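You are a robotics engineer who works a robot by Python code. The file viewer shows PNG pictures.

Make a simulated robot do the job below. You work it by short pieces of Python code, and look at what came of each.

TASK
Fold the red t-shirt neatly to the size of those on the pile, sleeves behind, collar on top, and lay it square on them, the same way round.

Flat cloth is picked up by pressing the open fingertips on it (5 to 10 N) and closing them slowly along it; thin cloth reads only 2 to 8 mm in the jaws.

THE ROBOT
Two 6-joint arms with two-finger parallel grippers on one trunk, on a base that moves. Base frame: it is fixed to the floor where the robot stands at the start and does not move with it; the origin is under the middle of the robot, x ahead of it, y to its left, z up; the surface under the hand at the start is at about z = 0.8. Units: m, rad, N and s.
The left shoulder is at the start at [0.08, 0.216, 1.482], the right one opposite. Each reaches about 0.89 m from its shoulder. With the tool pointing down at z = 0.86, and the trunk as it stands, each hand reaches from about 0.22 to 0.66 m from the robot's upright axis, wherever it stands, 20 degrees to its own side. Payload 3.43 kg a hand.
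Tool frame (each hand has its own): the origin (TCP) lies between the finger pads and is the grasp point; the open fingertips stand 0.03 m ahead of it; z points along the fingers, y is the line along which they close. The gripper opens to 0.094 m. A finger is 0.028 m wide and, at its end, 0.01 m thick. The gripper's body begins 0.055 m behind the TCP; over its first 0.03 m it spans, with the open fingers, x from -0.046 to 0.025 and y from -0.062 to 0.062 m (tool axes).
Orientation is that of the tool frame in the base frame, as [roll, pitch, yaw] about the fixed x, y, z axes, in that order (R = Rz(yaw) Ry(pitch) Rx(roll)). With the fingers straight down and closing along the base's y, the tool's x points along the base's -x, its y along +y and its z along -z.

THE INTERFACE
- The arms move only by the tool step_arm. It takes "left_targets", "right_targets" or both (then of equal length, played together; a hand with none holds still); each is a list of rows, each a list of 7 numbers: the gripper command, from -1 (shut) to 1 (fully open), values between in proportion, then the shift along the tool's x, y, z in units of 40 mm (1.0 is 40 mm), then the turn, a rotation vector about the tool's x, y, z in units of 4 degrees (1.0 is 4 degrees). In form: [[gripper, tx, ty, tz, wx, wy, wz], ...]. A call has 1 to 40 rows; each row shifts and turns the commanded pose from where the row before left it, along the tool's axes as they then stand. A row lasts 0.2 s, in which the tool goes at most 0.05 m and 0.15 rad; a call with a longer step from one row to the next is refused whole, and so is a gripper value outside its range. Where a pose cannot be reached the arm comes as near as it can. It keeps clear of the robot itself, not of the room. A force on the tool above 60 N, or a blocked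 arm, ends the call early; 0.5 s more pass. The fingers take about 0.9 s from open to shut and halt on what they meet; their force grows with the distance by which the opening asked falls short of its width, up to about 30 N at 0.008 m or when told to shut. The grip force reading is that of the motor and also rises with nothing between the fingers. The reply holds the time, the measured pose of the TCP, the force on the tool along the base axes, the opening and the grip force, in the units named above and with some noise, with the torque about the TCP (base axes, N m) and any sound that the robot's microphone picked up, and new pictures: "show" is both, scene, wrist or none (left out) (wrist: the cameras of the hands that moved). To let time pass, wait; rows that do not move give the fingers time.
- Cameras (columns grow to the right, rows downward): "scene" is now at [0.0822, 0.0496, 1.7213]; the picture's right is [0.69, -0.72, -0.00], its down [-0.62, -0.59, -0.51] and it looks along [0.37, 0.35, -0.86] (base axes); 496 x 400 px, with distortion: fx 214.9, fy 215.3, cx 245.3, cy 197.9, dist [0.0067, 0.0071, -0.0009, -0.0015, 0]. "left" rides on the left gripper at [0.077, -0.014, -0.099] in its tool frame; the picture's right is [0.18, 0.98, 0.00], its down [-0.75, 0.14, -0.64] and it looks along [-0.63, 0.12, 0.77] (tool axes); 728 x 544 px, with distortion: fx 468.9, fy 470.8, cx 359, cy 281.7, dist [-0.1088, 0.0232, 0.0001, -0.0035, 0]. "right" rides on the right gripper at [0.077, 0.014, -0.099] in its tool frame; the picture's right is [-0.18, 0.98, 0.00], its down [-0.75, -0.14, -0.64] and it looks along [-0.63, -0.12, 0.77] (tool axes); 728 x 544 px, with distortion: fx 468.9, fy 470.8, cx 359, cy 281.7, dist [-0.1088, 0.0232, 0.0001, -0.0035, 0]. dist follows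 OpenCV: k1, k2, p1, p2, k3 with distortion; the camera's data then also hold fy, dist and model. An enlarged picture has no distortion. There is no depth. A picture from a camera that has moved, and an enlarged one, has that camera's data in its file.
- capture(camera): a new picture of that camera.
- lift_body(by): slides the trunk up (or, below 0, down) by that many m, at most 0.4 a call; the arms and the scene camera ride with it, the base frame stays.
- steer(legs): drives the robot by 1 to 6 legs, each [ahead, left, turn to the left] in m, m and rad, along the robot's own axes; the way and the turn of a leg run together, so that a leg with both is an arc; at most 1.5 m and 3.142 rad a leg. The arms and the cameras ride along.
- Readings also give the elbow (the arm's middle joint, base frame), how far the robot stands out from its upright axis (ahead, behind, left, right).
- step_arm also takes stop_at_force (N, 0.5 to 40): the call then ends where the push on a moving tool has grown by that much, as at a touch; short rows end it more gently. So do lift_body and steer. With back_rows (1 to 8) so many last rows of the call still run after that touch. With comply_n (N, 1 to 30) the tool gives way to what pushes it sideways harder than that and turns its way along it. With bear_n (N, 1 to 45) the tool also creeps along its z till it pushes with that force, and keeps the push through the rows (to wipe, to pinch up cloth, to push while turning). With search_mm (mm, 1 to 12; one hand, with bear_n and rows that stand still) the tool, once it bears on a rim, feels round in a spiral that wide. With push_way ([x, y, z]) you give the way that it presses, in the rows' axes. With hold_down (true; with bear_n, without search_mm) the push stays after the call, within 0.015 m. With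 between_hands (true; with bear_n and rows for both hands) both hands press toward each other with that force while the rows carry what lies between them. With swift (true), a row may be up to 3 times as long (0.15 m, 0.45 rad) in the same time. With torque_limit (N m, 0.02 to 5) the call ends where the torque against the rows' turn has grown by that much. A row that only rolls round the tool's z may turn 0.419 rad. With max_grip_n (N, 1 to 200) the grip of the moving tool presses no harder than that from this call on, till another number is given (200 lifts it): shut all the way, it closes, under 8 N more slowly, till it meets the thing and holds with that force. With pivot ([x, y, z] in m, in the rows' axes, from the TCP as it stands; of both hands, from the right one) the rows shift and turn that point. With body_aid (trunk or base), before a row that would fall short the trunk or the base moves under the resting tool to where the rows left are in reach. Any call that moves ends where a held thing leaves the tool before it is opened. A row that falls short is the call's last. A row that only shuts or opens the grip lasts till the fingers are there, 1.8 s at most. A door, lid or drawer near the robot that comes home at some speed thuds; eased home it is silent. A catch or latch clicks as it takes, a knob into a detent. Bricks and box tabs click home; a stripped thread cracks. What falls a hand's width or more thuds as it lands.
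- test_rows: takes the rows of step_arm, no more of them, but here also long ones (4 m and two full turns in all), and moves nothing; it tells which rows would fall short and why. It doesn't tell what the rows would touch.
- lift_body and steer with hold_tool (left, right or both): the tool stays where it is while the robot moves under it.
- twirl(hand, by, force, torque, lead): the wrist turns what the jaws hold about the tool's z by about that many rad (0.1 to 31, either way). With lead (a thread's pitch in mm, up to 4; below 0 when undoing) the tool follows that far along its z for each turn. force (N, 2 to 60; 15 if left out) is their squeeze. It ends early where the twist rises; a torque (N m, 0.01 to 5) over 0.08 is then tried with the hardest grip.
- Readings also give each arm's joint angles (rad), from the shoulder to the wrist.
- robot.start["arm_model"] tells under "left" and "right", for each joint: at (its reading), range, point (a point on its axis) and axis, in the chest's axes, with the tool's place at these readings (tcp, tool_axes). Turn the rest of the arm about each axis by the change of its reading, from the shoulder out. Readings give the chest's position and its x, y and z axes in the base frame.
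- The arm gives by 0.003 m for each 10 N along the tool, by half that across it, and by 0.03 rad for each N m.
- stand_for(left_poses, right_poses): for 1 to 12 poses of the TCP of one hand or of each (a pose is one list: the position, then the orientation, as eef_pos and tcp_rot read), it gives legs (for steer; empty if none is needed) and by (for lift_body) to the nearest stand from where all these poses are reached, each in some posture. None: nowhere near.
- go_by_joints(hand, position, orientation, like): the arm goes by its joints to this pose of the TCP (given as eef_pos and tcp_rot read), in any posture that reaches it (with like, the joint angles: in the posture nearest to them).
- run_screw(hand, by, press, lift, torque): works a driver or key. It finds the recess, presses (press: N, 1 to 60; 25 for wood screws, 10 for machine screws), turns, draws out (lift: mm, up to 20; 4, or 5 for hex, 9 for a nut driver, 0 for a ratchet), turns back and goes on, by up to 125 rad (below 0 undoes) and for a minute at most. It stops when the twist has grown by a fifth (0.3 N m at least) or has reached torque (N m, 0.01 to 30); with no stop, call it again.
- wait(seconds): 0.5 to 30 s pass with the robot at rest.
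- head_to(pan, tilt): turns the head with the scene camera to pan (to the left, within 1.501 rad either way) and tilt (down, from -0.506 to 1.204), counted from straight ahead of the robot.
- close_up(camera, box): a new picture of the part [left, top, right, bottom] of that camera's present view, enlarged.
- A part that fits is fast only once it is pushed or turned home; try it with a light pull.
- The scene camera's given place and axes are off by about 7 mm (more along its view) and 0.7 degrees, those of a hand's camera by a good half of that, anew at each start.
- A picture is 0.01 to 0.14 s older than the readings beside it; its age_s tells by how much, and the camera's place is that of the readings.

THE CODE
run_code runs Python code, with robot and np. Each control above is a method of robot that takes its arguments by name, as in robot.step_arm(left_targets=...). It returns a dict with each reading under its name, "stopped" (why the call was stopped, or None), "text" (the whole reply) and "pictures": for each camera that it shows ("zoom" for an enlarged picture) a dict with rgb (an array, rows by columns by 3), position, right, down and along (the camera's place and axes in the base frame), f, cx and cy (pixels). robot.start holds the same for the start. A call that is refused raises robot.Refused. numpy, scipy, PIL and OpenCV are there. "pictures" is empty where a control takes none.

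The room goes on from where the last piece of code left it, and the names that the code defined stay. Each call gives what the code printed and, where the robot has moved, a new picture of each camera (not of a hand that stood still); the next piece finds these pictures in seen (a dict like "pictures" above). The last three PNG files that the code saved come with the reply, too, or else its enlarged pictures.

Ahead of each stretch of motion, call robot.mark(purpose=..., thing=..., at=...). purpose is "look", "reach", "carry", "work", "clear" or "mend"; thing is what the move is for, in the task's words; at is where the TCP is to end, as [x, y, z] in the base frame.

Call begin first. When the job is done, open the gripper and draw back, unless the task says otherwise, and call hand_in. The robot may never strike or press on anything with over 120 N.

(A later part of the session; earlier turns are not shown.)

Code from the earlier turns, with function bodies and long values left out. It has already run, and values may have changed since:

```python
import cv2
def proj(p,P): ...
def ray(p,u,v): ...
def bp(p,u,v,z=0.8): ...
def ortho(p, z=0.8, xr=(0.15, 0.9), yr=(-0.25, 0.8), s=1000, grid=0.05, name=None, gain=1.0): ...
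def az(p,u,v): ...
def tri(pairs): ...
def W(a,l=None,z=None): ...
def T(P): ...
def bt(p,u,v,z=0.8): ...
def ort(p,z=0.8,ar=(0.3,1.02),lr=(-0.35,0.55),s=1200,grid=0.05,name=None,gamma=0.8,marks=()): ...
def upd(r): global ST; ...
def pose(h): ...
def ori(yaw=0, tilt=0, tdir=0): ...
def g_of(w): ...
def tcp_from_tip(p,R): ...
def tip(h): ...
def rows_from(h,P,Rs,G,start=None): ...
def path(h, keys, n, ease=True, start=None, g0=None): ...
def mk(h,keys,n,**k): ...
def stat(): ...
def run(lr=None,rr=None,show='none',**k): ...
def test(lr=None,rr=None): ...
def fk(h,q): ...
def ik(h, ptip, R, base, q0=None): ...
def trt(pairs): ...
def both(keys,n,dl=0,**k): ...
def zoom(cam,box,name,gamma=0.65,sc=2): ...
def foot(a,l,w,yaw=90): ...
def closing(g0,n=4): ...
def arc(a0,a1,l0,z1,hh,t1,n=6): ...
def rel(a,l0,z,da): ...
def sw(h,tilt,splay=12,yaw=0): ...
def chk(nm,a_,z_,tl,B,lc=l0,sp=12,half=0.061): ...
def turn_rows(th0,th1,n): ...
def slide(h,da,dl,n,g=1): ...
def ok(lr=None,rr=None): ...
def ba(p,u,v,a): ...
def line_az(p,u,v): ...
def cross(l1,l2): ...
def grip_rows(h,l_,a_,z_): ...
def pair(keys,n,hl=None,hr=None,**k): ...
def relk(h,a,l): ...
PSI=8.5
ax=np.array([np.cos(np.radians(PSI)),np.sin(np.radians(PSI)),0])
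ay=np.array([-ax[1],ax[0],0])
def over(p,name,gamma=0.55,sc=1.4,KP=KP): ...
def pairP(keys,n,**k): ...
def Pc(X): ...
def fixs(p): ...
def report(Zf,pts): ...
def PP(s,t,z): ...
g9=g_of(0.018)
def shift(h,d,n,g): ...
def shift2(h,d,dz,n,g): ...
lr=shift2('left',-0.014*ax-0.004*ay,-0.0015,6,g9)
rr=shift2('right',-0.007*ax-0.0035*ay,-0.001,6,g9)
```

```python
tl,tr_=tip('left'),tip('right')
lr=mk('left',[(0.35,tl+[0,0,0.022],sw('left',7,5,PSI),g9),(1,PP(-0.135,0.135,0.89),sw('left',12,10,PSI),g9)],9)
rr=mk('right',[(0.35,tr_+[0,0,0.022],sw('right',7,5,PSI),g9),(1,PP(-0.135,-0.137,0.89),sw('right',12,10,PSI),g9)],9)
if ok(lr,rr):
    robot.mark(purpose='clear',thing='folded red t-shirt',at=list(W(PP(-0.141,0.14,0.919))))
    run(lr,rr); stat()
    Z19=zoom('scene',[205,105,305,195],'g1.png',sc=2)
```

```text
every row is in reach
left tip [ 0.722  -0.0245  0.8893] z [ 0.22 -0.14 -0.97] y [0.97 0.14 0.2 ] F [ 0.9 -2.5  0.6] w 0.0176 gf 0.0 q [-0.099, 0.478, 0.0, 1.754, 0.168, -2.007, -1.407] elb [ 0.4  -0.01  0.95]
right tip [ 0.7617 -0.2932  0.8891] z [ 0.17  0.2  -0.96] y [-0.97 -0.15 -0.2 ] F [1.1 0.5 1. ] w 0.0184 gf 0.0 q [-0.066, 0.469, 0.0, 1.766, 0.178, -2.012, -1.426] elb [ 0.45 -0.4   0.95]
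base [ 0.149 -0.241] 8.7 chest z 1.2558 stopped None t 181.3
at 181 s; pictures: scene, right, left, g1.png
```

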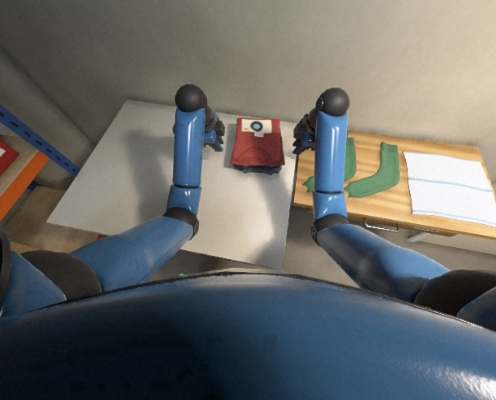

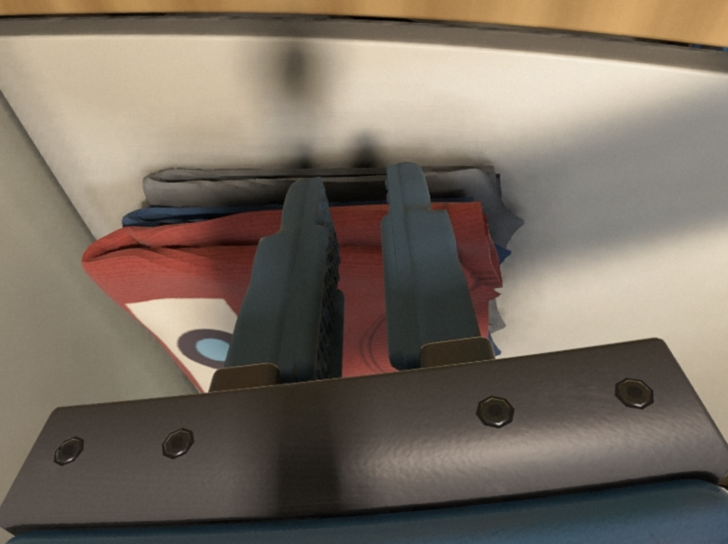

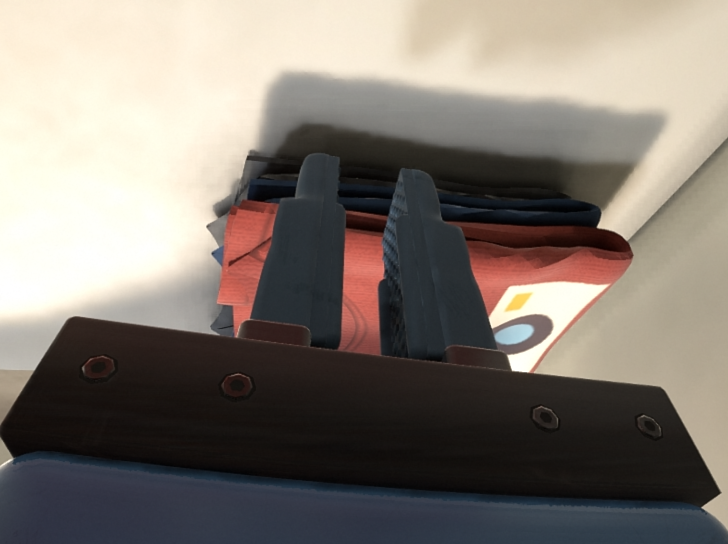

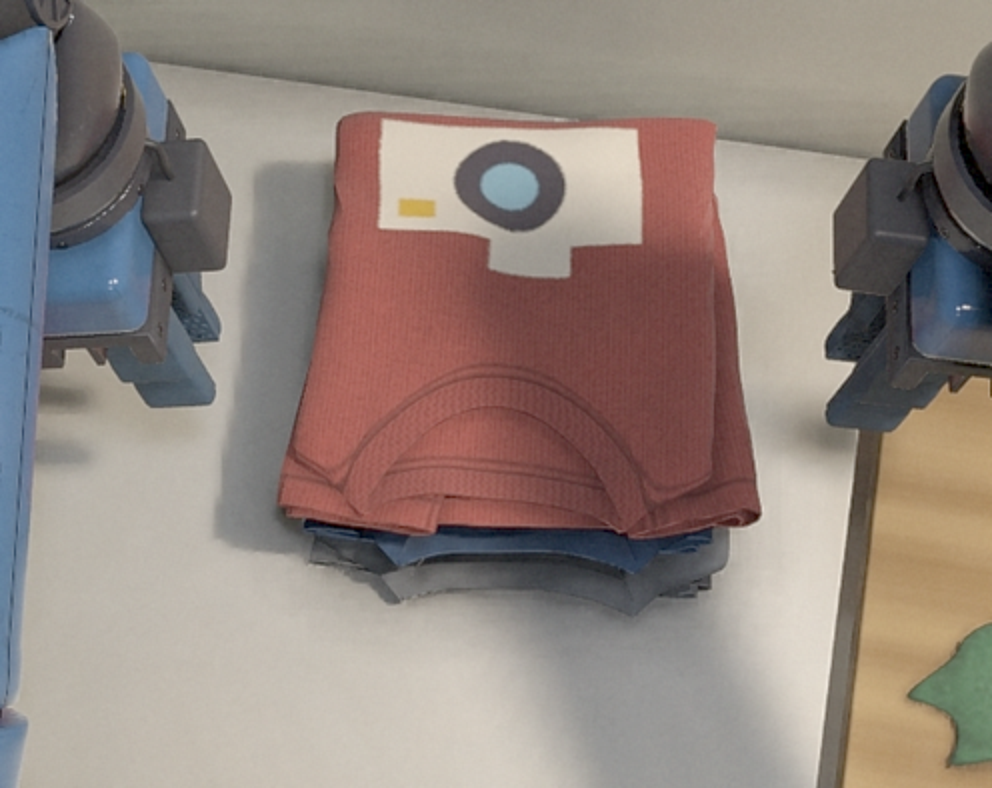

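```python
P19=dict(seen); Zf=fixs(Z19)
zl=zoom('left',[190,120,650,380],'g1.png',gamma=0.7,sc=1.7)
zr=zoom('right',[70,130,540,400],'g2.png',gamma=0.6,sc=1.7)
L_,R2=P19['left'],P19['right']
for nm,pr in {'hem corner L':[(L_,238,202),(Zf,278/2,508/2)],'hem corner R':[(R2,482,203),(Zf,761/2,515/2)],'nose L':[(L_,633,256),(Zf,340/2,120/2)],'nose R':[(R2,83,263),(Zf,715/2,127/2)],'blue hem L':[(L_,250,181),(Zf,304/2,526/2)],'blue tip L':[(L_,211,254),(Zf,402/2,565/2)],'blue tip R':[(R2,511,252),(Zf,636/2,573/2)],'yellow':[(L_,519,301),(Zf,417/2,208/2)]}.items():
    X,e=trt(pr); print(nm,Pc(X),e)
report(Zf,{'sh L':(289,447,0.856),'sh R':(710,478,0.856),'tip L':(365,510,0.854),'tip R':(632,535,0.852),'side R low':(735,330,0.845),'side L':(318,300,0.855)})
```

```text
hem corner L [-0.172   0.0974  0.8444] [array([-1.3, -1.2]), array([ 0.5, -0.7])]
hem corner R [-0.1726 -0.103   0.8507] [array([-4.3,  4. ]), array([1.3, 2.5])]
nose L [0.0294 0.0865 0.8657] [array([-2.5, -0.9]), array([-0.3, -1.6])]
nose R [ 0.0322 -0.0841  0.8661] [array([ 0.8, -0.2]), array([ 0.2, -0.5])]
blue hem L [-0.1656  0.0892  0.8214] [array([0.8, 0.8]), array([-0.3,  0.5])]
blue tip L [-0.186   0.0453  0.8265] [array([-0.4, -0.3]), array([ 0.2, -0.2])]
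blue tip R [-0.1888 -0.0531  0.8305] [array([-1.5,  1.3]), array([0.6, 1.1])]
yellow [-0.0221  0.0482  0.8648] [array([-1.2, -0.6]), array([ 0. , -0.9])]
sh L         [-0.1499  0.0943  0.856 ]
sh R         [-0.1565 -0.0805  0.856 ]
tip L        [-0.1787  0.0606  0.854 ]
tip R        [-0.1838 -0.0489  0.852 ]
side R low   [-0.0677 -0.0941  0.845 ]
side L       [-0.0693  0.0888  0.855 ]
at 181 s; pictures: g1.png, g2.png
```

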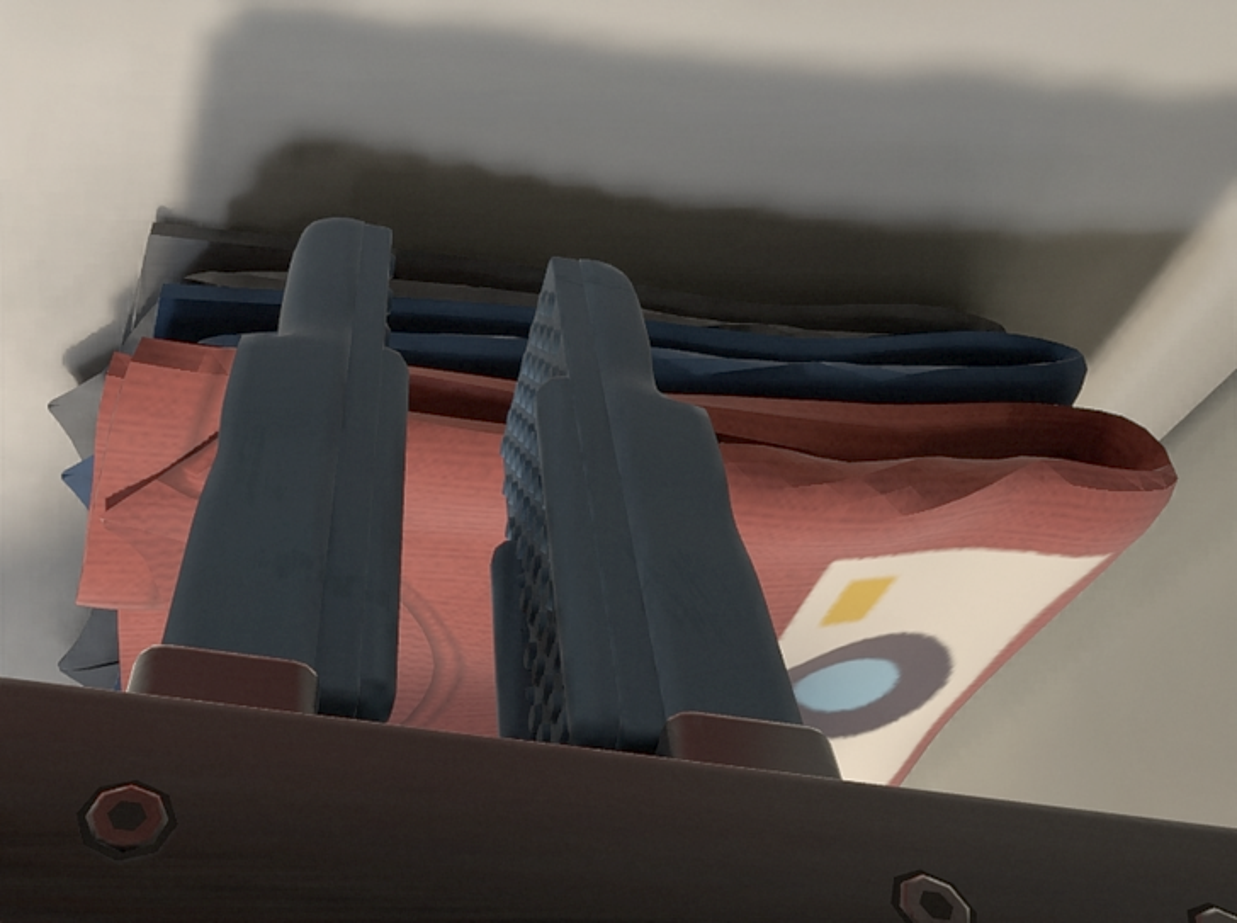

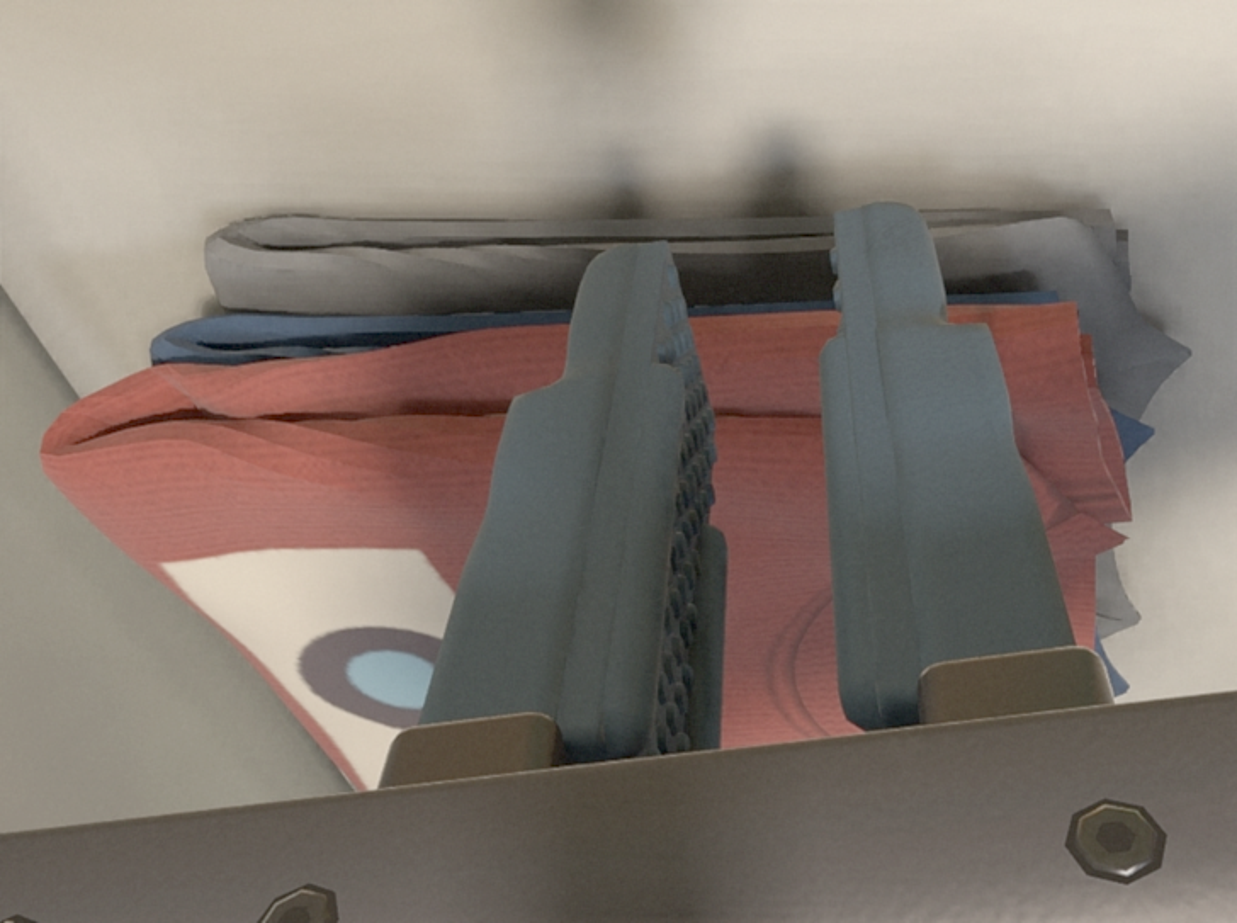

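```python
g10=g_of(0.032)
def pat(h,sg,t_in): return [(0.4,PP(-0.14,sg*0.128,0.846),sw(h,5,8,PSI),g10),(0.6,PP(-0.14,sg*0.118,0.8415),sw(h,4,8,PSI),g10),(1,PP(-0.14,sg*t_in,0.844),sw(h,4,8,PSI),g10)]
lr=mk('left',pat('left',1,0.099),14); rr=mk('right',pat('right',-1,0.099),14)
if ok(lr,rr):
    robot.mark(purpose='mend',thing='folded red t-shirt, hem corners',at=list(W(PP(-0.142,0.103,0.874))))
    run(lr,rr); stat()
    zs=zoom('scene',[205,105,305,195],'g1.png',sc=2)
```

```text
every row is in reach
left tip [ 0.7211 -0.0599  0.8443] z [ 0.09 -0.13 -0.99] y [0.99 0.15 0.07] F [-0.1  0.2  0. ] w 0.0316 gf 0.0 q [-0.18, 0.501, 0.0, 1.573, 0.136, -1.976, -1.339] elb [ 0.4  -0.02  0.96]
right tip [ 0.7513 -0.2561  0.8447] z [ 0.05  0.15 -0.99] y [-0.99 -0.15 -0.08] F [1.3 0.2 0.3] w 0.0324 gf 0.1 q [-0.155, 0.494, 0.0, 1.588, 0.138, -1.979, -1.353] elb [ 0.46 -0.38  0.95]
base [ 0.149 -0.241] 8.7 chest z 1.2558 stopped None t 184.5
at 185 s; pictures: scene, right, left, g1.png
```

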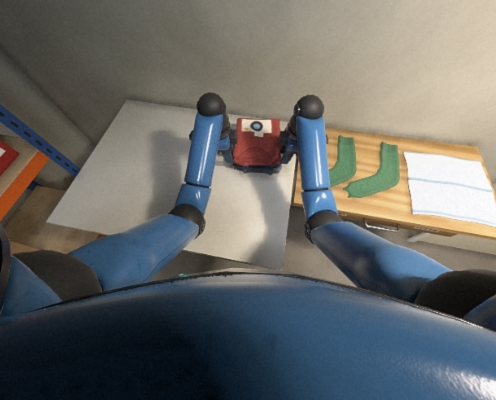

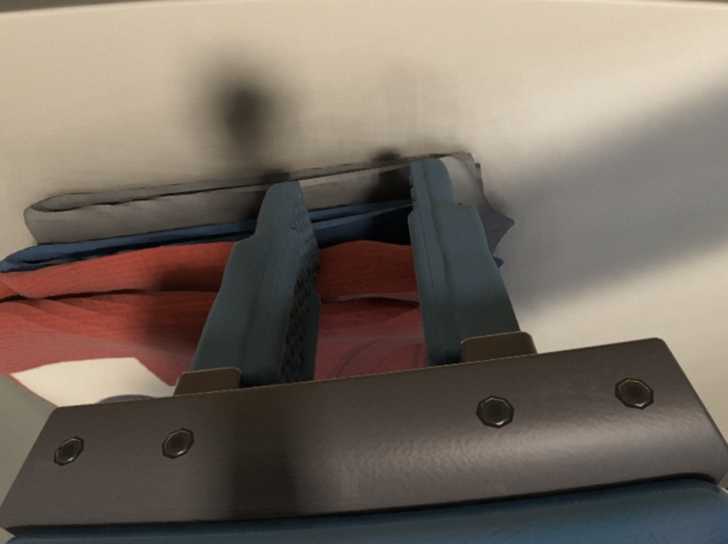

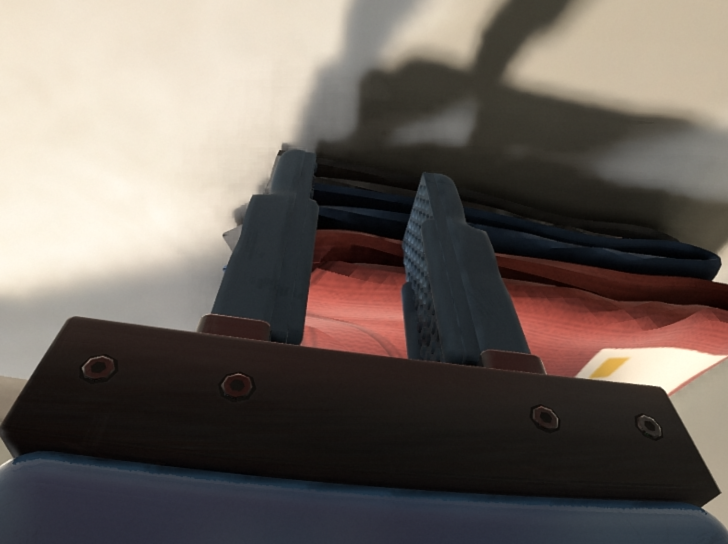

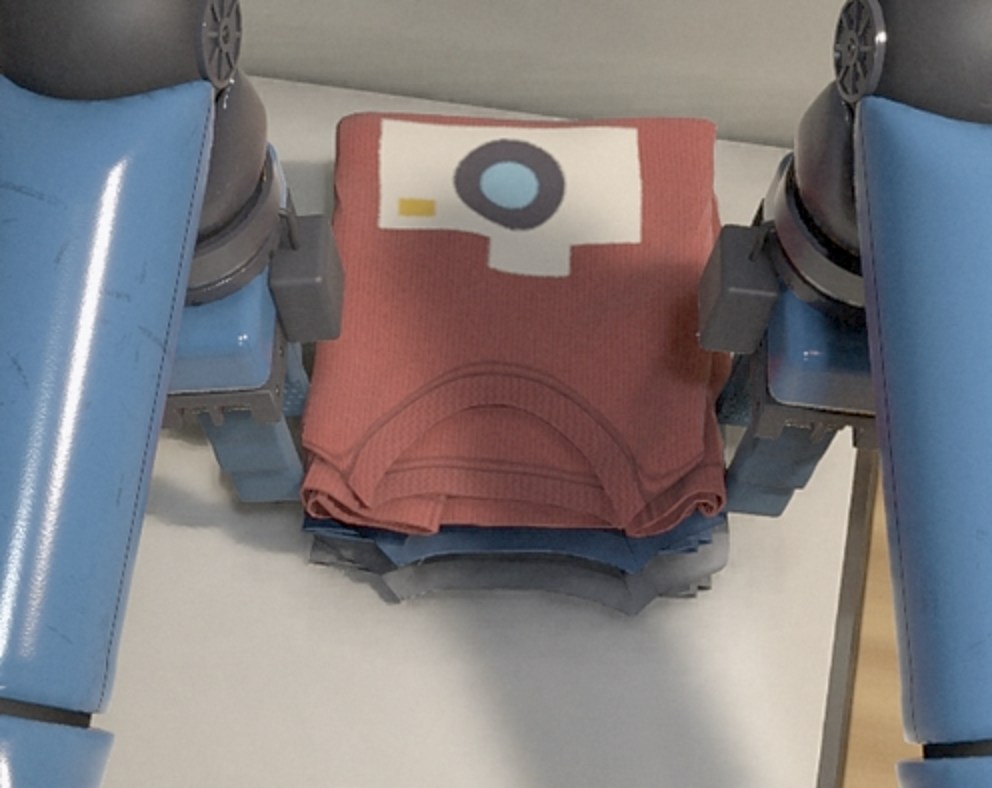

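```python
def outk(h,sg): return [(0.3,PP(-0.14,sg*0.125,0.848),sw(h,6,8,PSI),g10),(0.6,PP(-0.145,sg*0.16,0.885),sw(h,18,8,PSI),0.4),(1,PP(-0.17,sg*0.19,0.96),sw(h,38,5,PSI),1)]
lr=mk('left',outk('left',1),15); rr=mk('right',outk('right',-1),15)
if ok(lr,rr):
    robot.mark(purpose='clear',thing='folded red t-shirt on the pile',at=list(W(PP(-0.188,0.192,0.984))))
    run(lr,rr); stat()
    Z20=zoom('scene',[205,105,305,195],'g1.png',sc=2)
```

```text
every row is in reach
left tip [0.6786 0.026  0.9599] z [ 0.62  0.01 -0.78] y [0.78 0.12 0.62] F [ 0.9 -1.3 -2.2] w 0.0934 gf 0.1 q [-0.03, 0.23, 0.0, 2.272, 0.073, -1.836, -1.531] elb [ 0.32 -0.    0.91]
right tip [ 0.7348 -0.3505  0.9598] z [ 0.59  0.18 -0.79] y [-0.78 -0.12 -0.62] F [-0.3 -1.  -0.6] w 0.0926 gf 0.1 q [0.003, 0.229, 0.0, 2.276, 0.093, -1.841, -1.545] elb [ 0.38 -0.42  0.91]
base [ 0.149 -0.241] 8.7 chest z 1.2558 stopped None t 187.9
at 188 s; pictures: scene, right, left, g1.png
```

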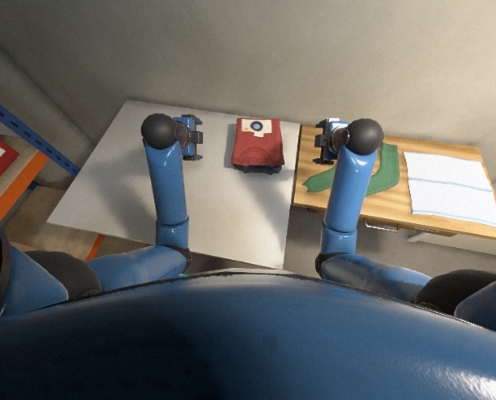

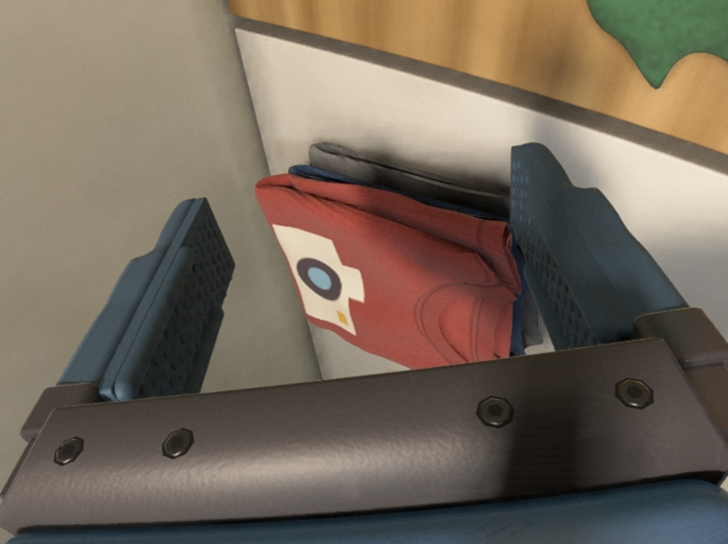

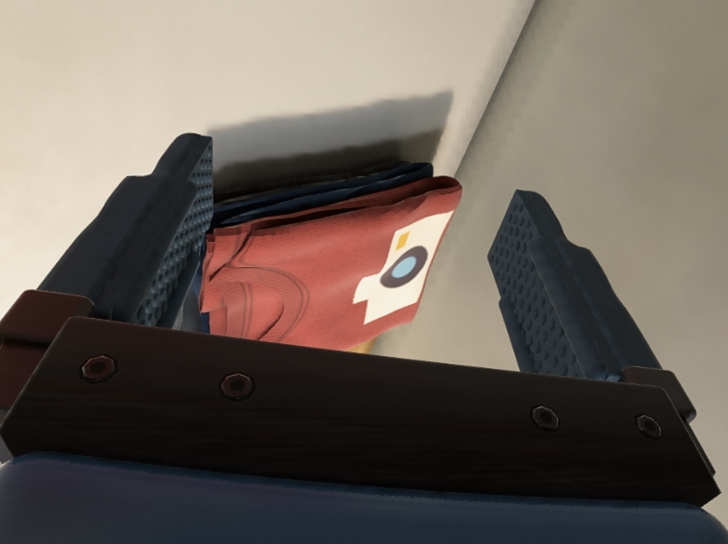

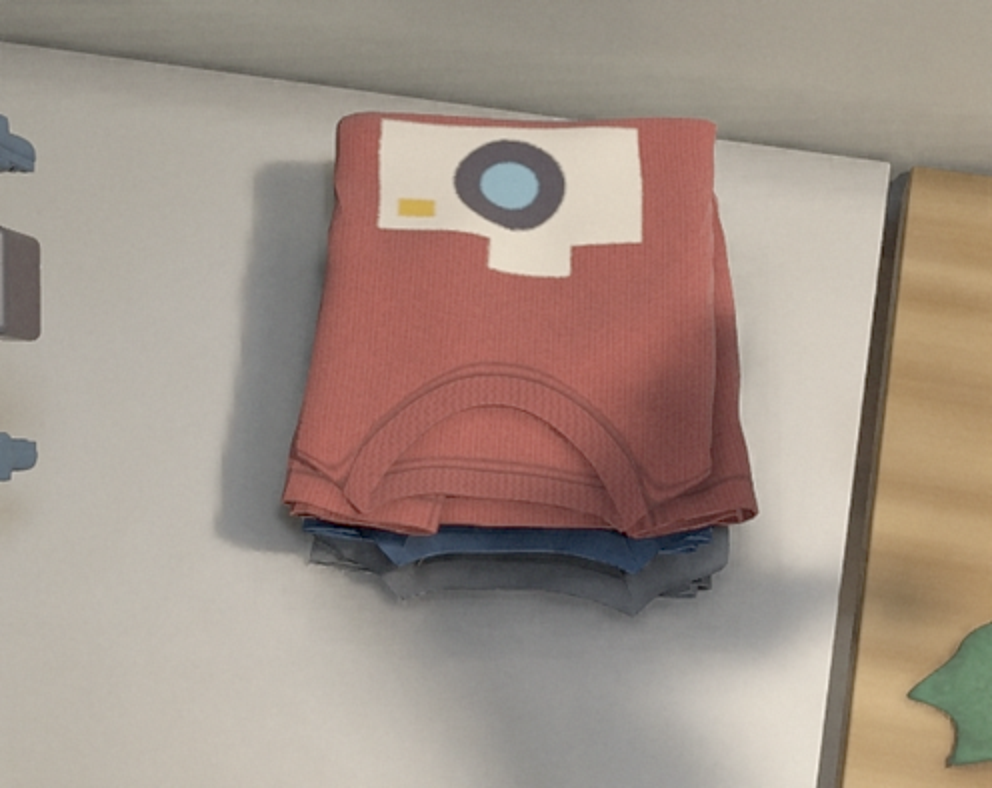

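```python
P20=dict(seen)
upd(robot.wait(seconds=2))
Z21=zoom('scene',[205,105,305,195],'g1.png',sc=2); Zf=fixs(Z21)
print('change',np.abs(cv2.GaussianBlur(Z21['rgb'],(0,0),2).astype(float)-cv2.GaussianBlur(Z20['rgb'],(0,0),2)).mean())
report(Zf,{'hem L':(283,504,0.846),'hem R':(757,512,0.848),'tip L':(368,510,0.854),'tip R':(632,535,0.852),'far L':(340,120,0.866),'far R':(715,127,0.866),'blue tipL':(402,565,0.828),'blue tipR':(636,573,0.83)})
zoom('right',[230,120,560,380],'g2.png',gamma=0.7,sc=1.5)
```

```text
change 0.4909103624256318
hem L        [-0.1718  0.0956  0.846 ]
hem R        [-0.1668 -0.1008  0.848 ]
tip L        [-0.1787  0.0595  0.854 ]
tip R        [-0.1839 -0.0489  0.852 ]
far L        [0.0271 0.0861 0.866 ]
far R        [ 0.0318 -0.0839  0.866 ]
blue tipL    [-0.1874  0.0454  0.828 ]
blue tipR    [-0.1875 -0.0526  0.83  ]
at 190 s; pictures: scene, g1.png, g2.png
```

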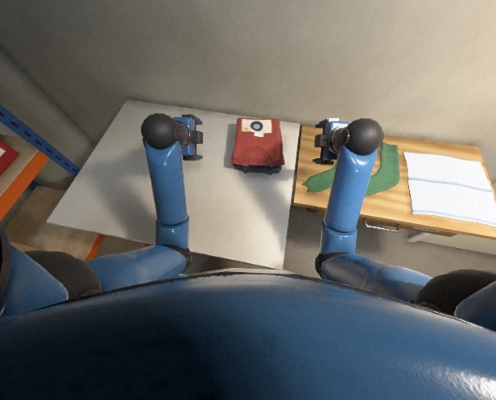

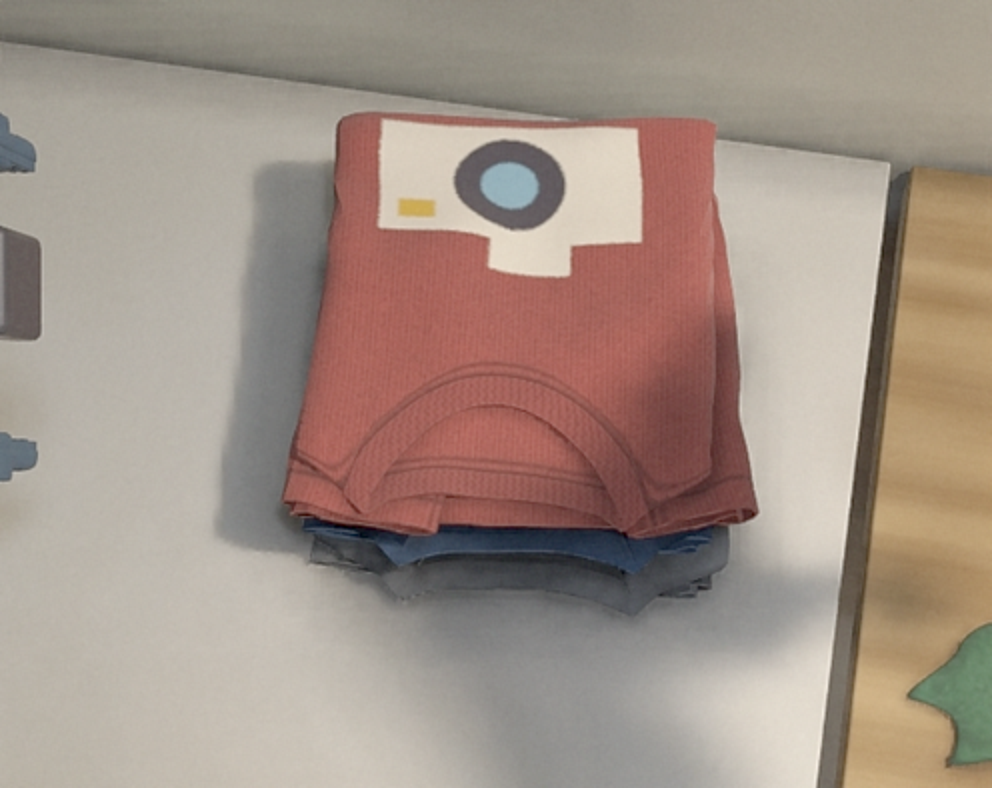

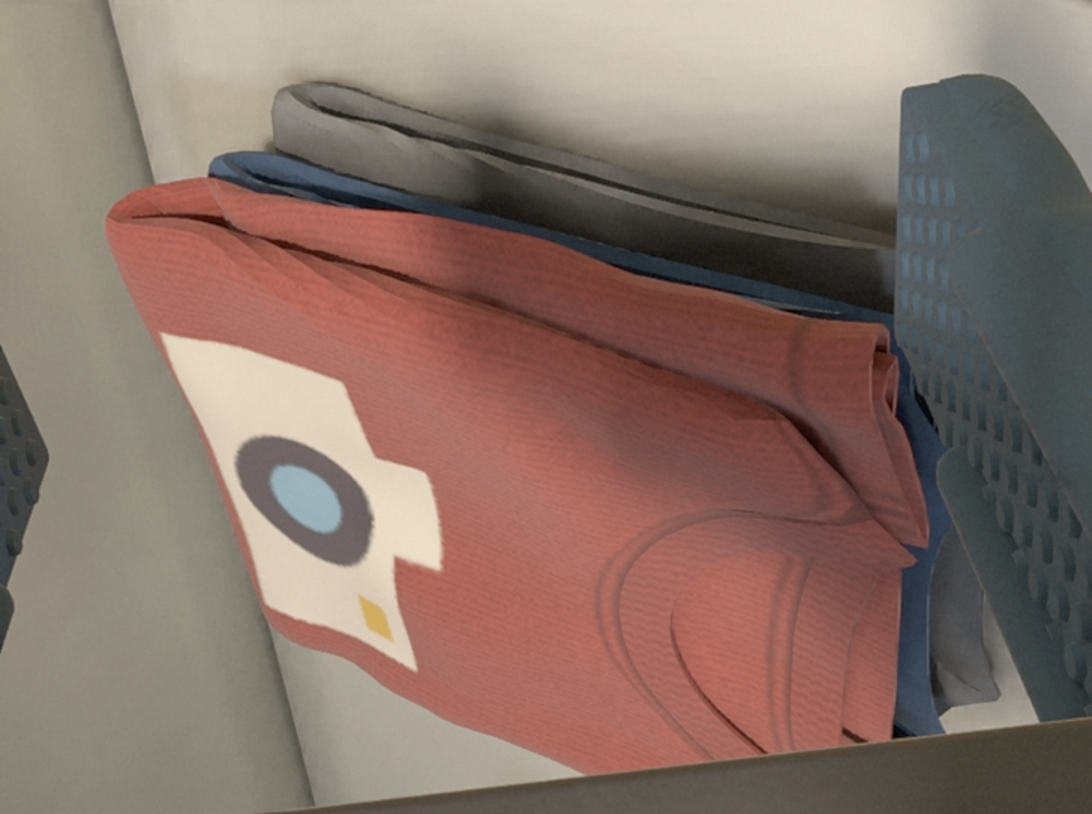

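Request:
hand_in()

```text
Handed in.
```

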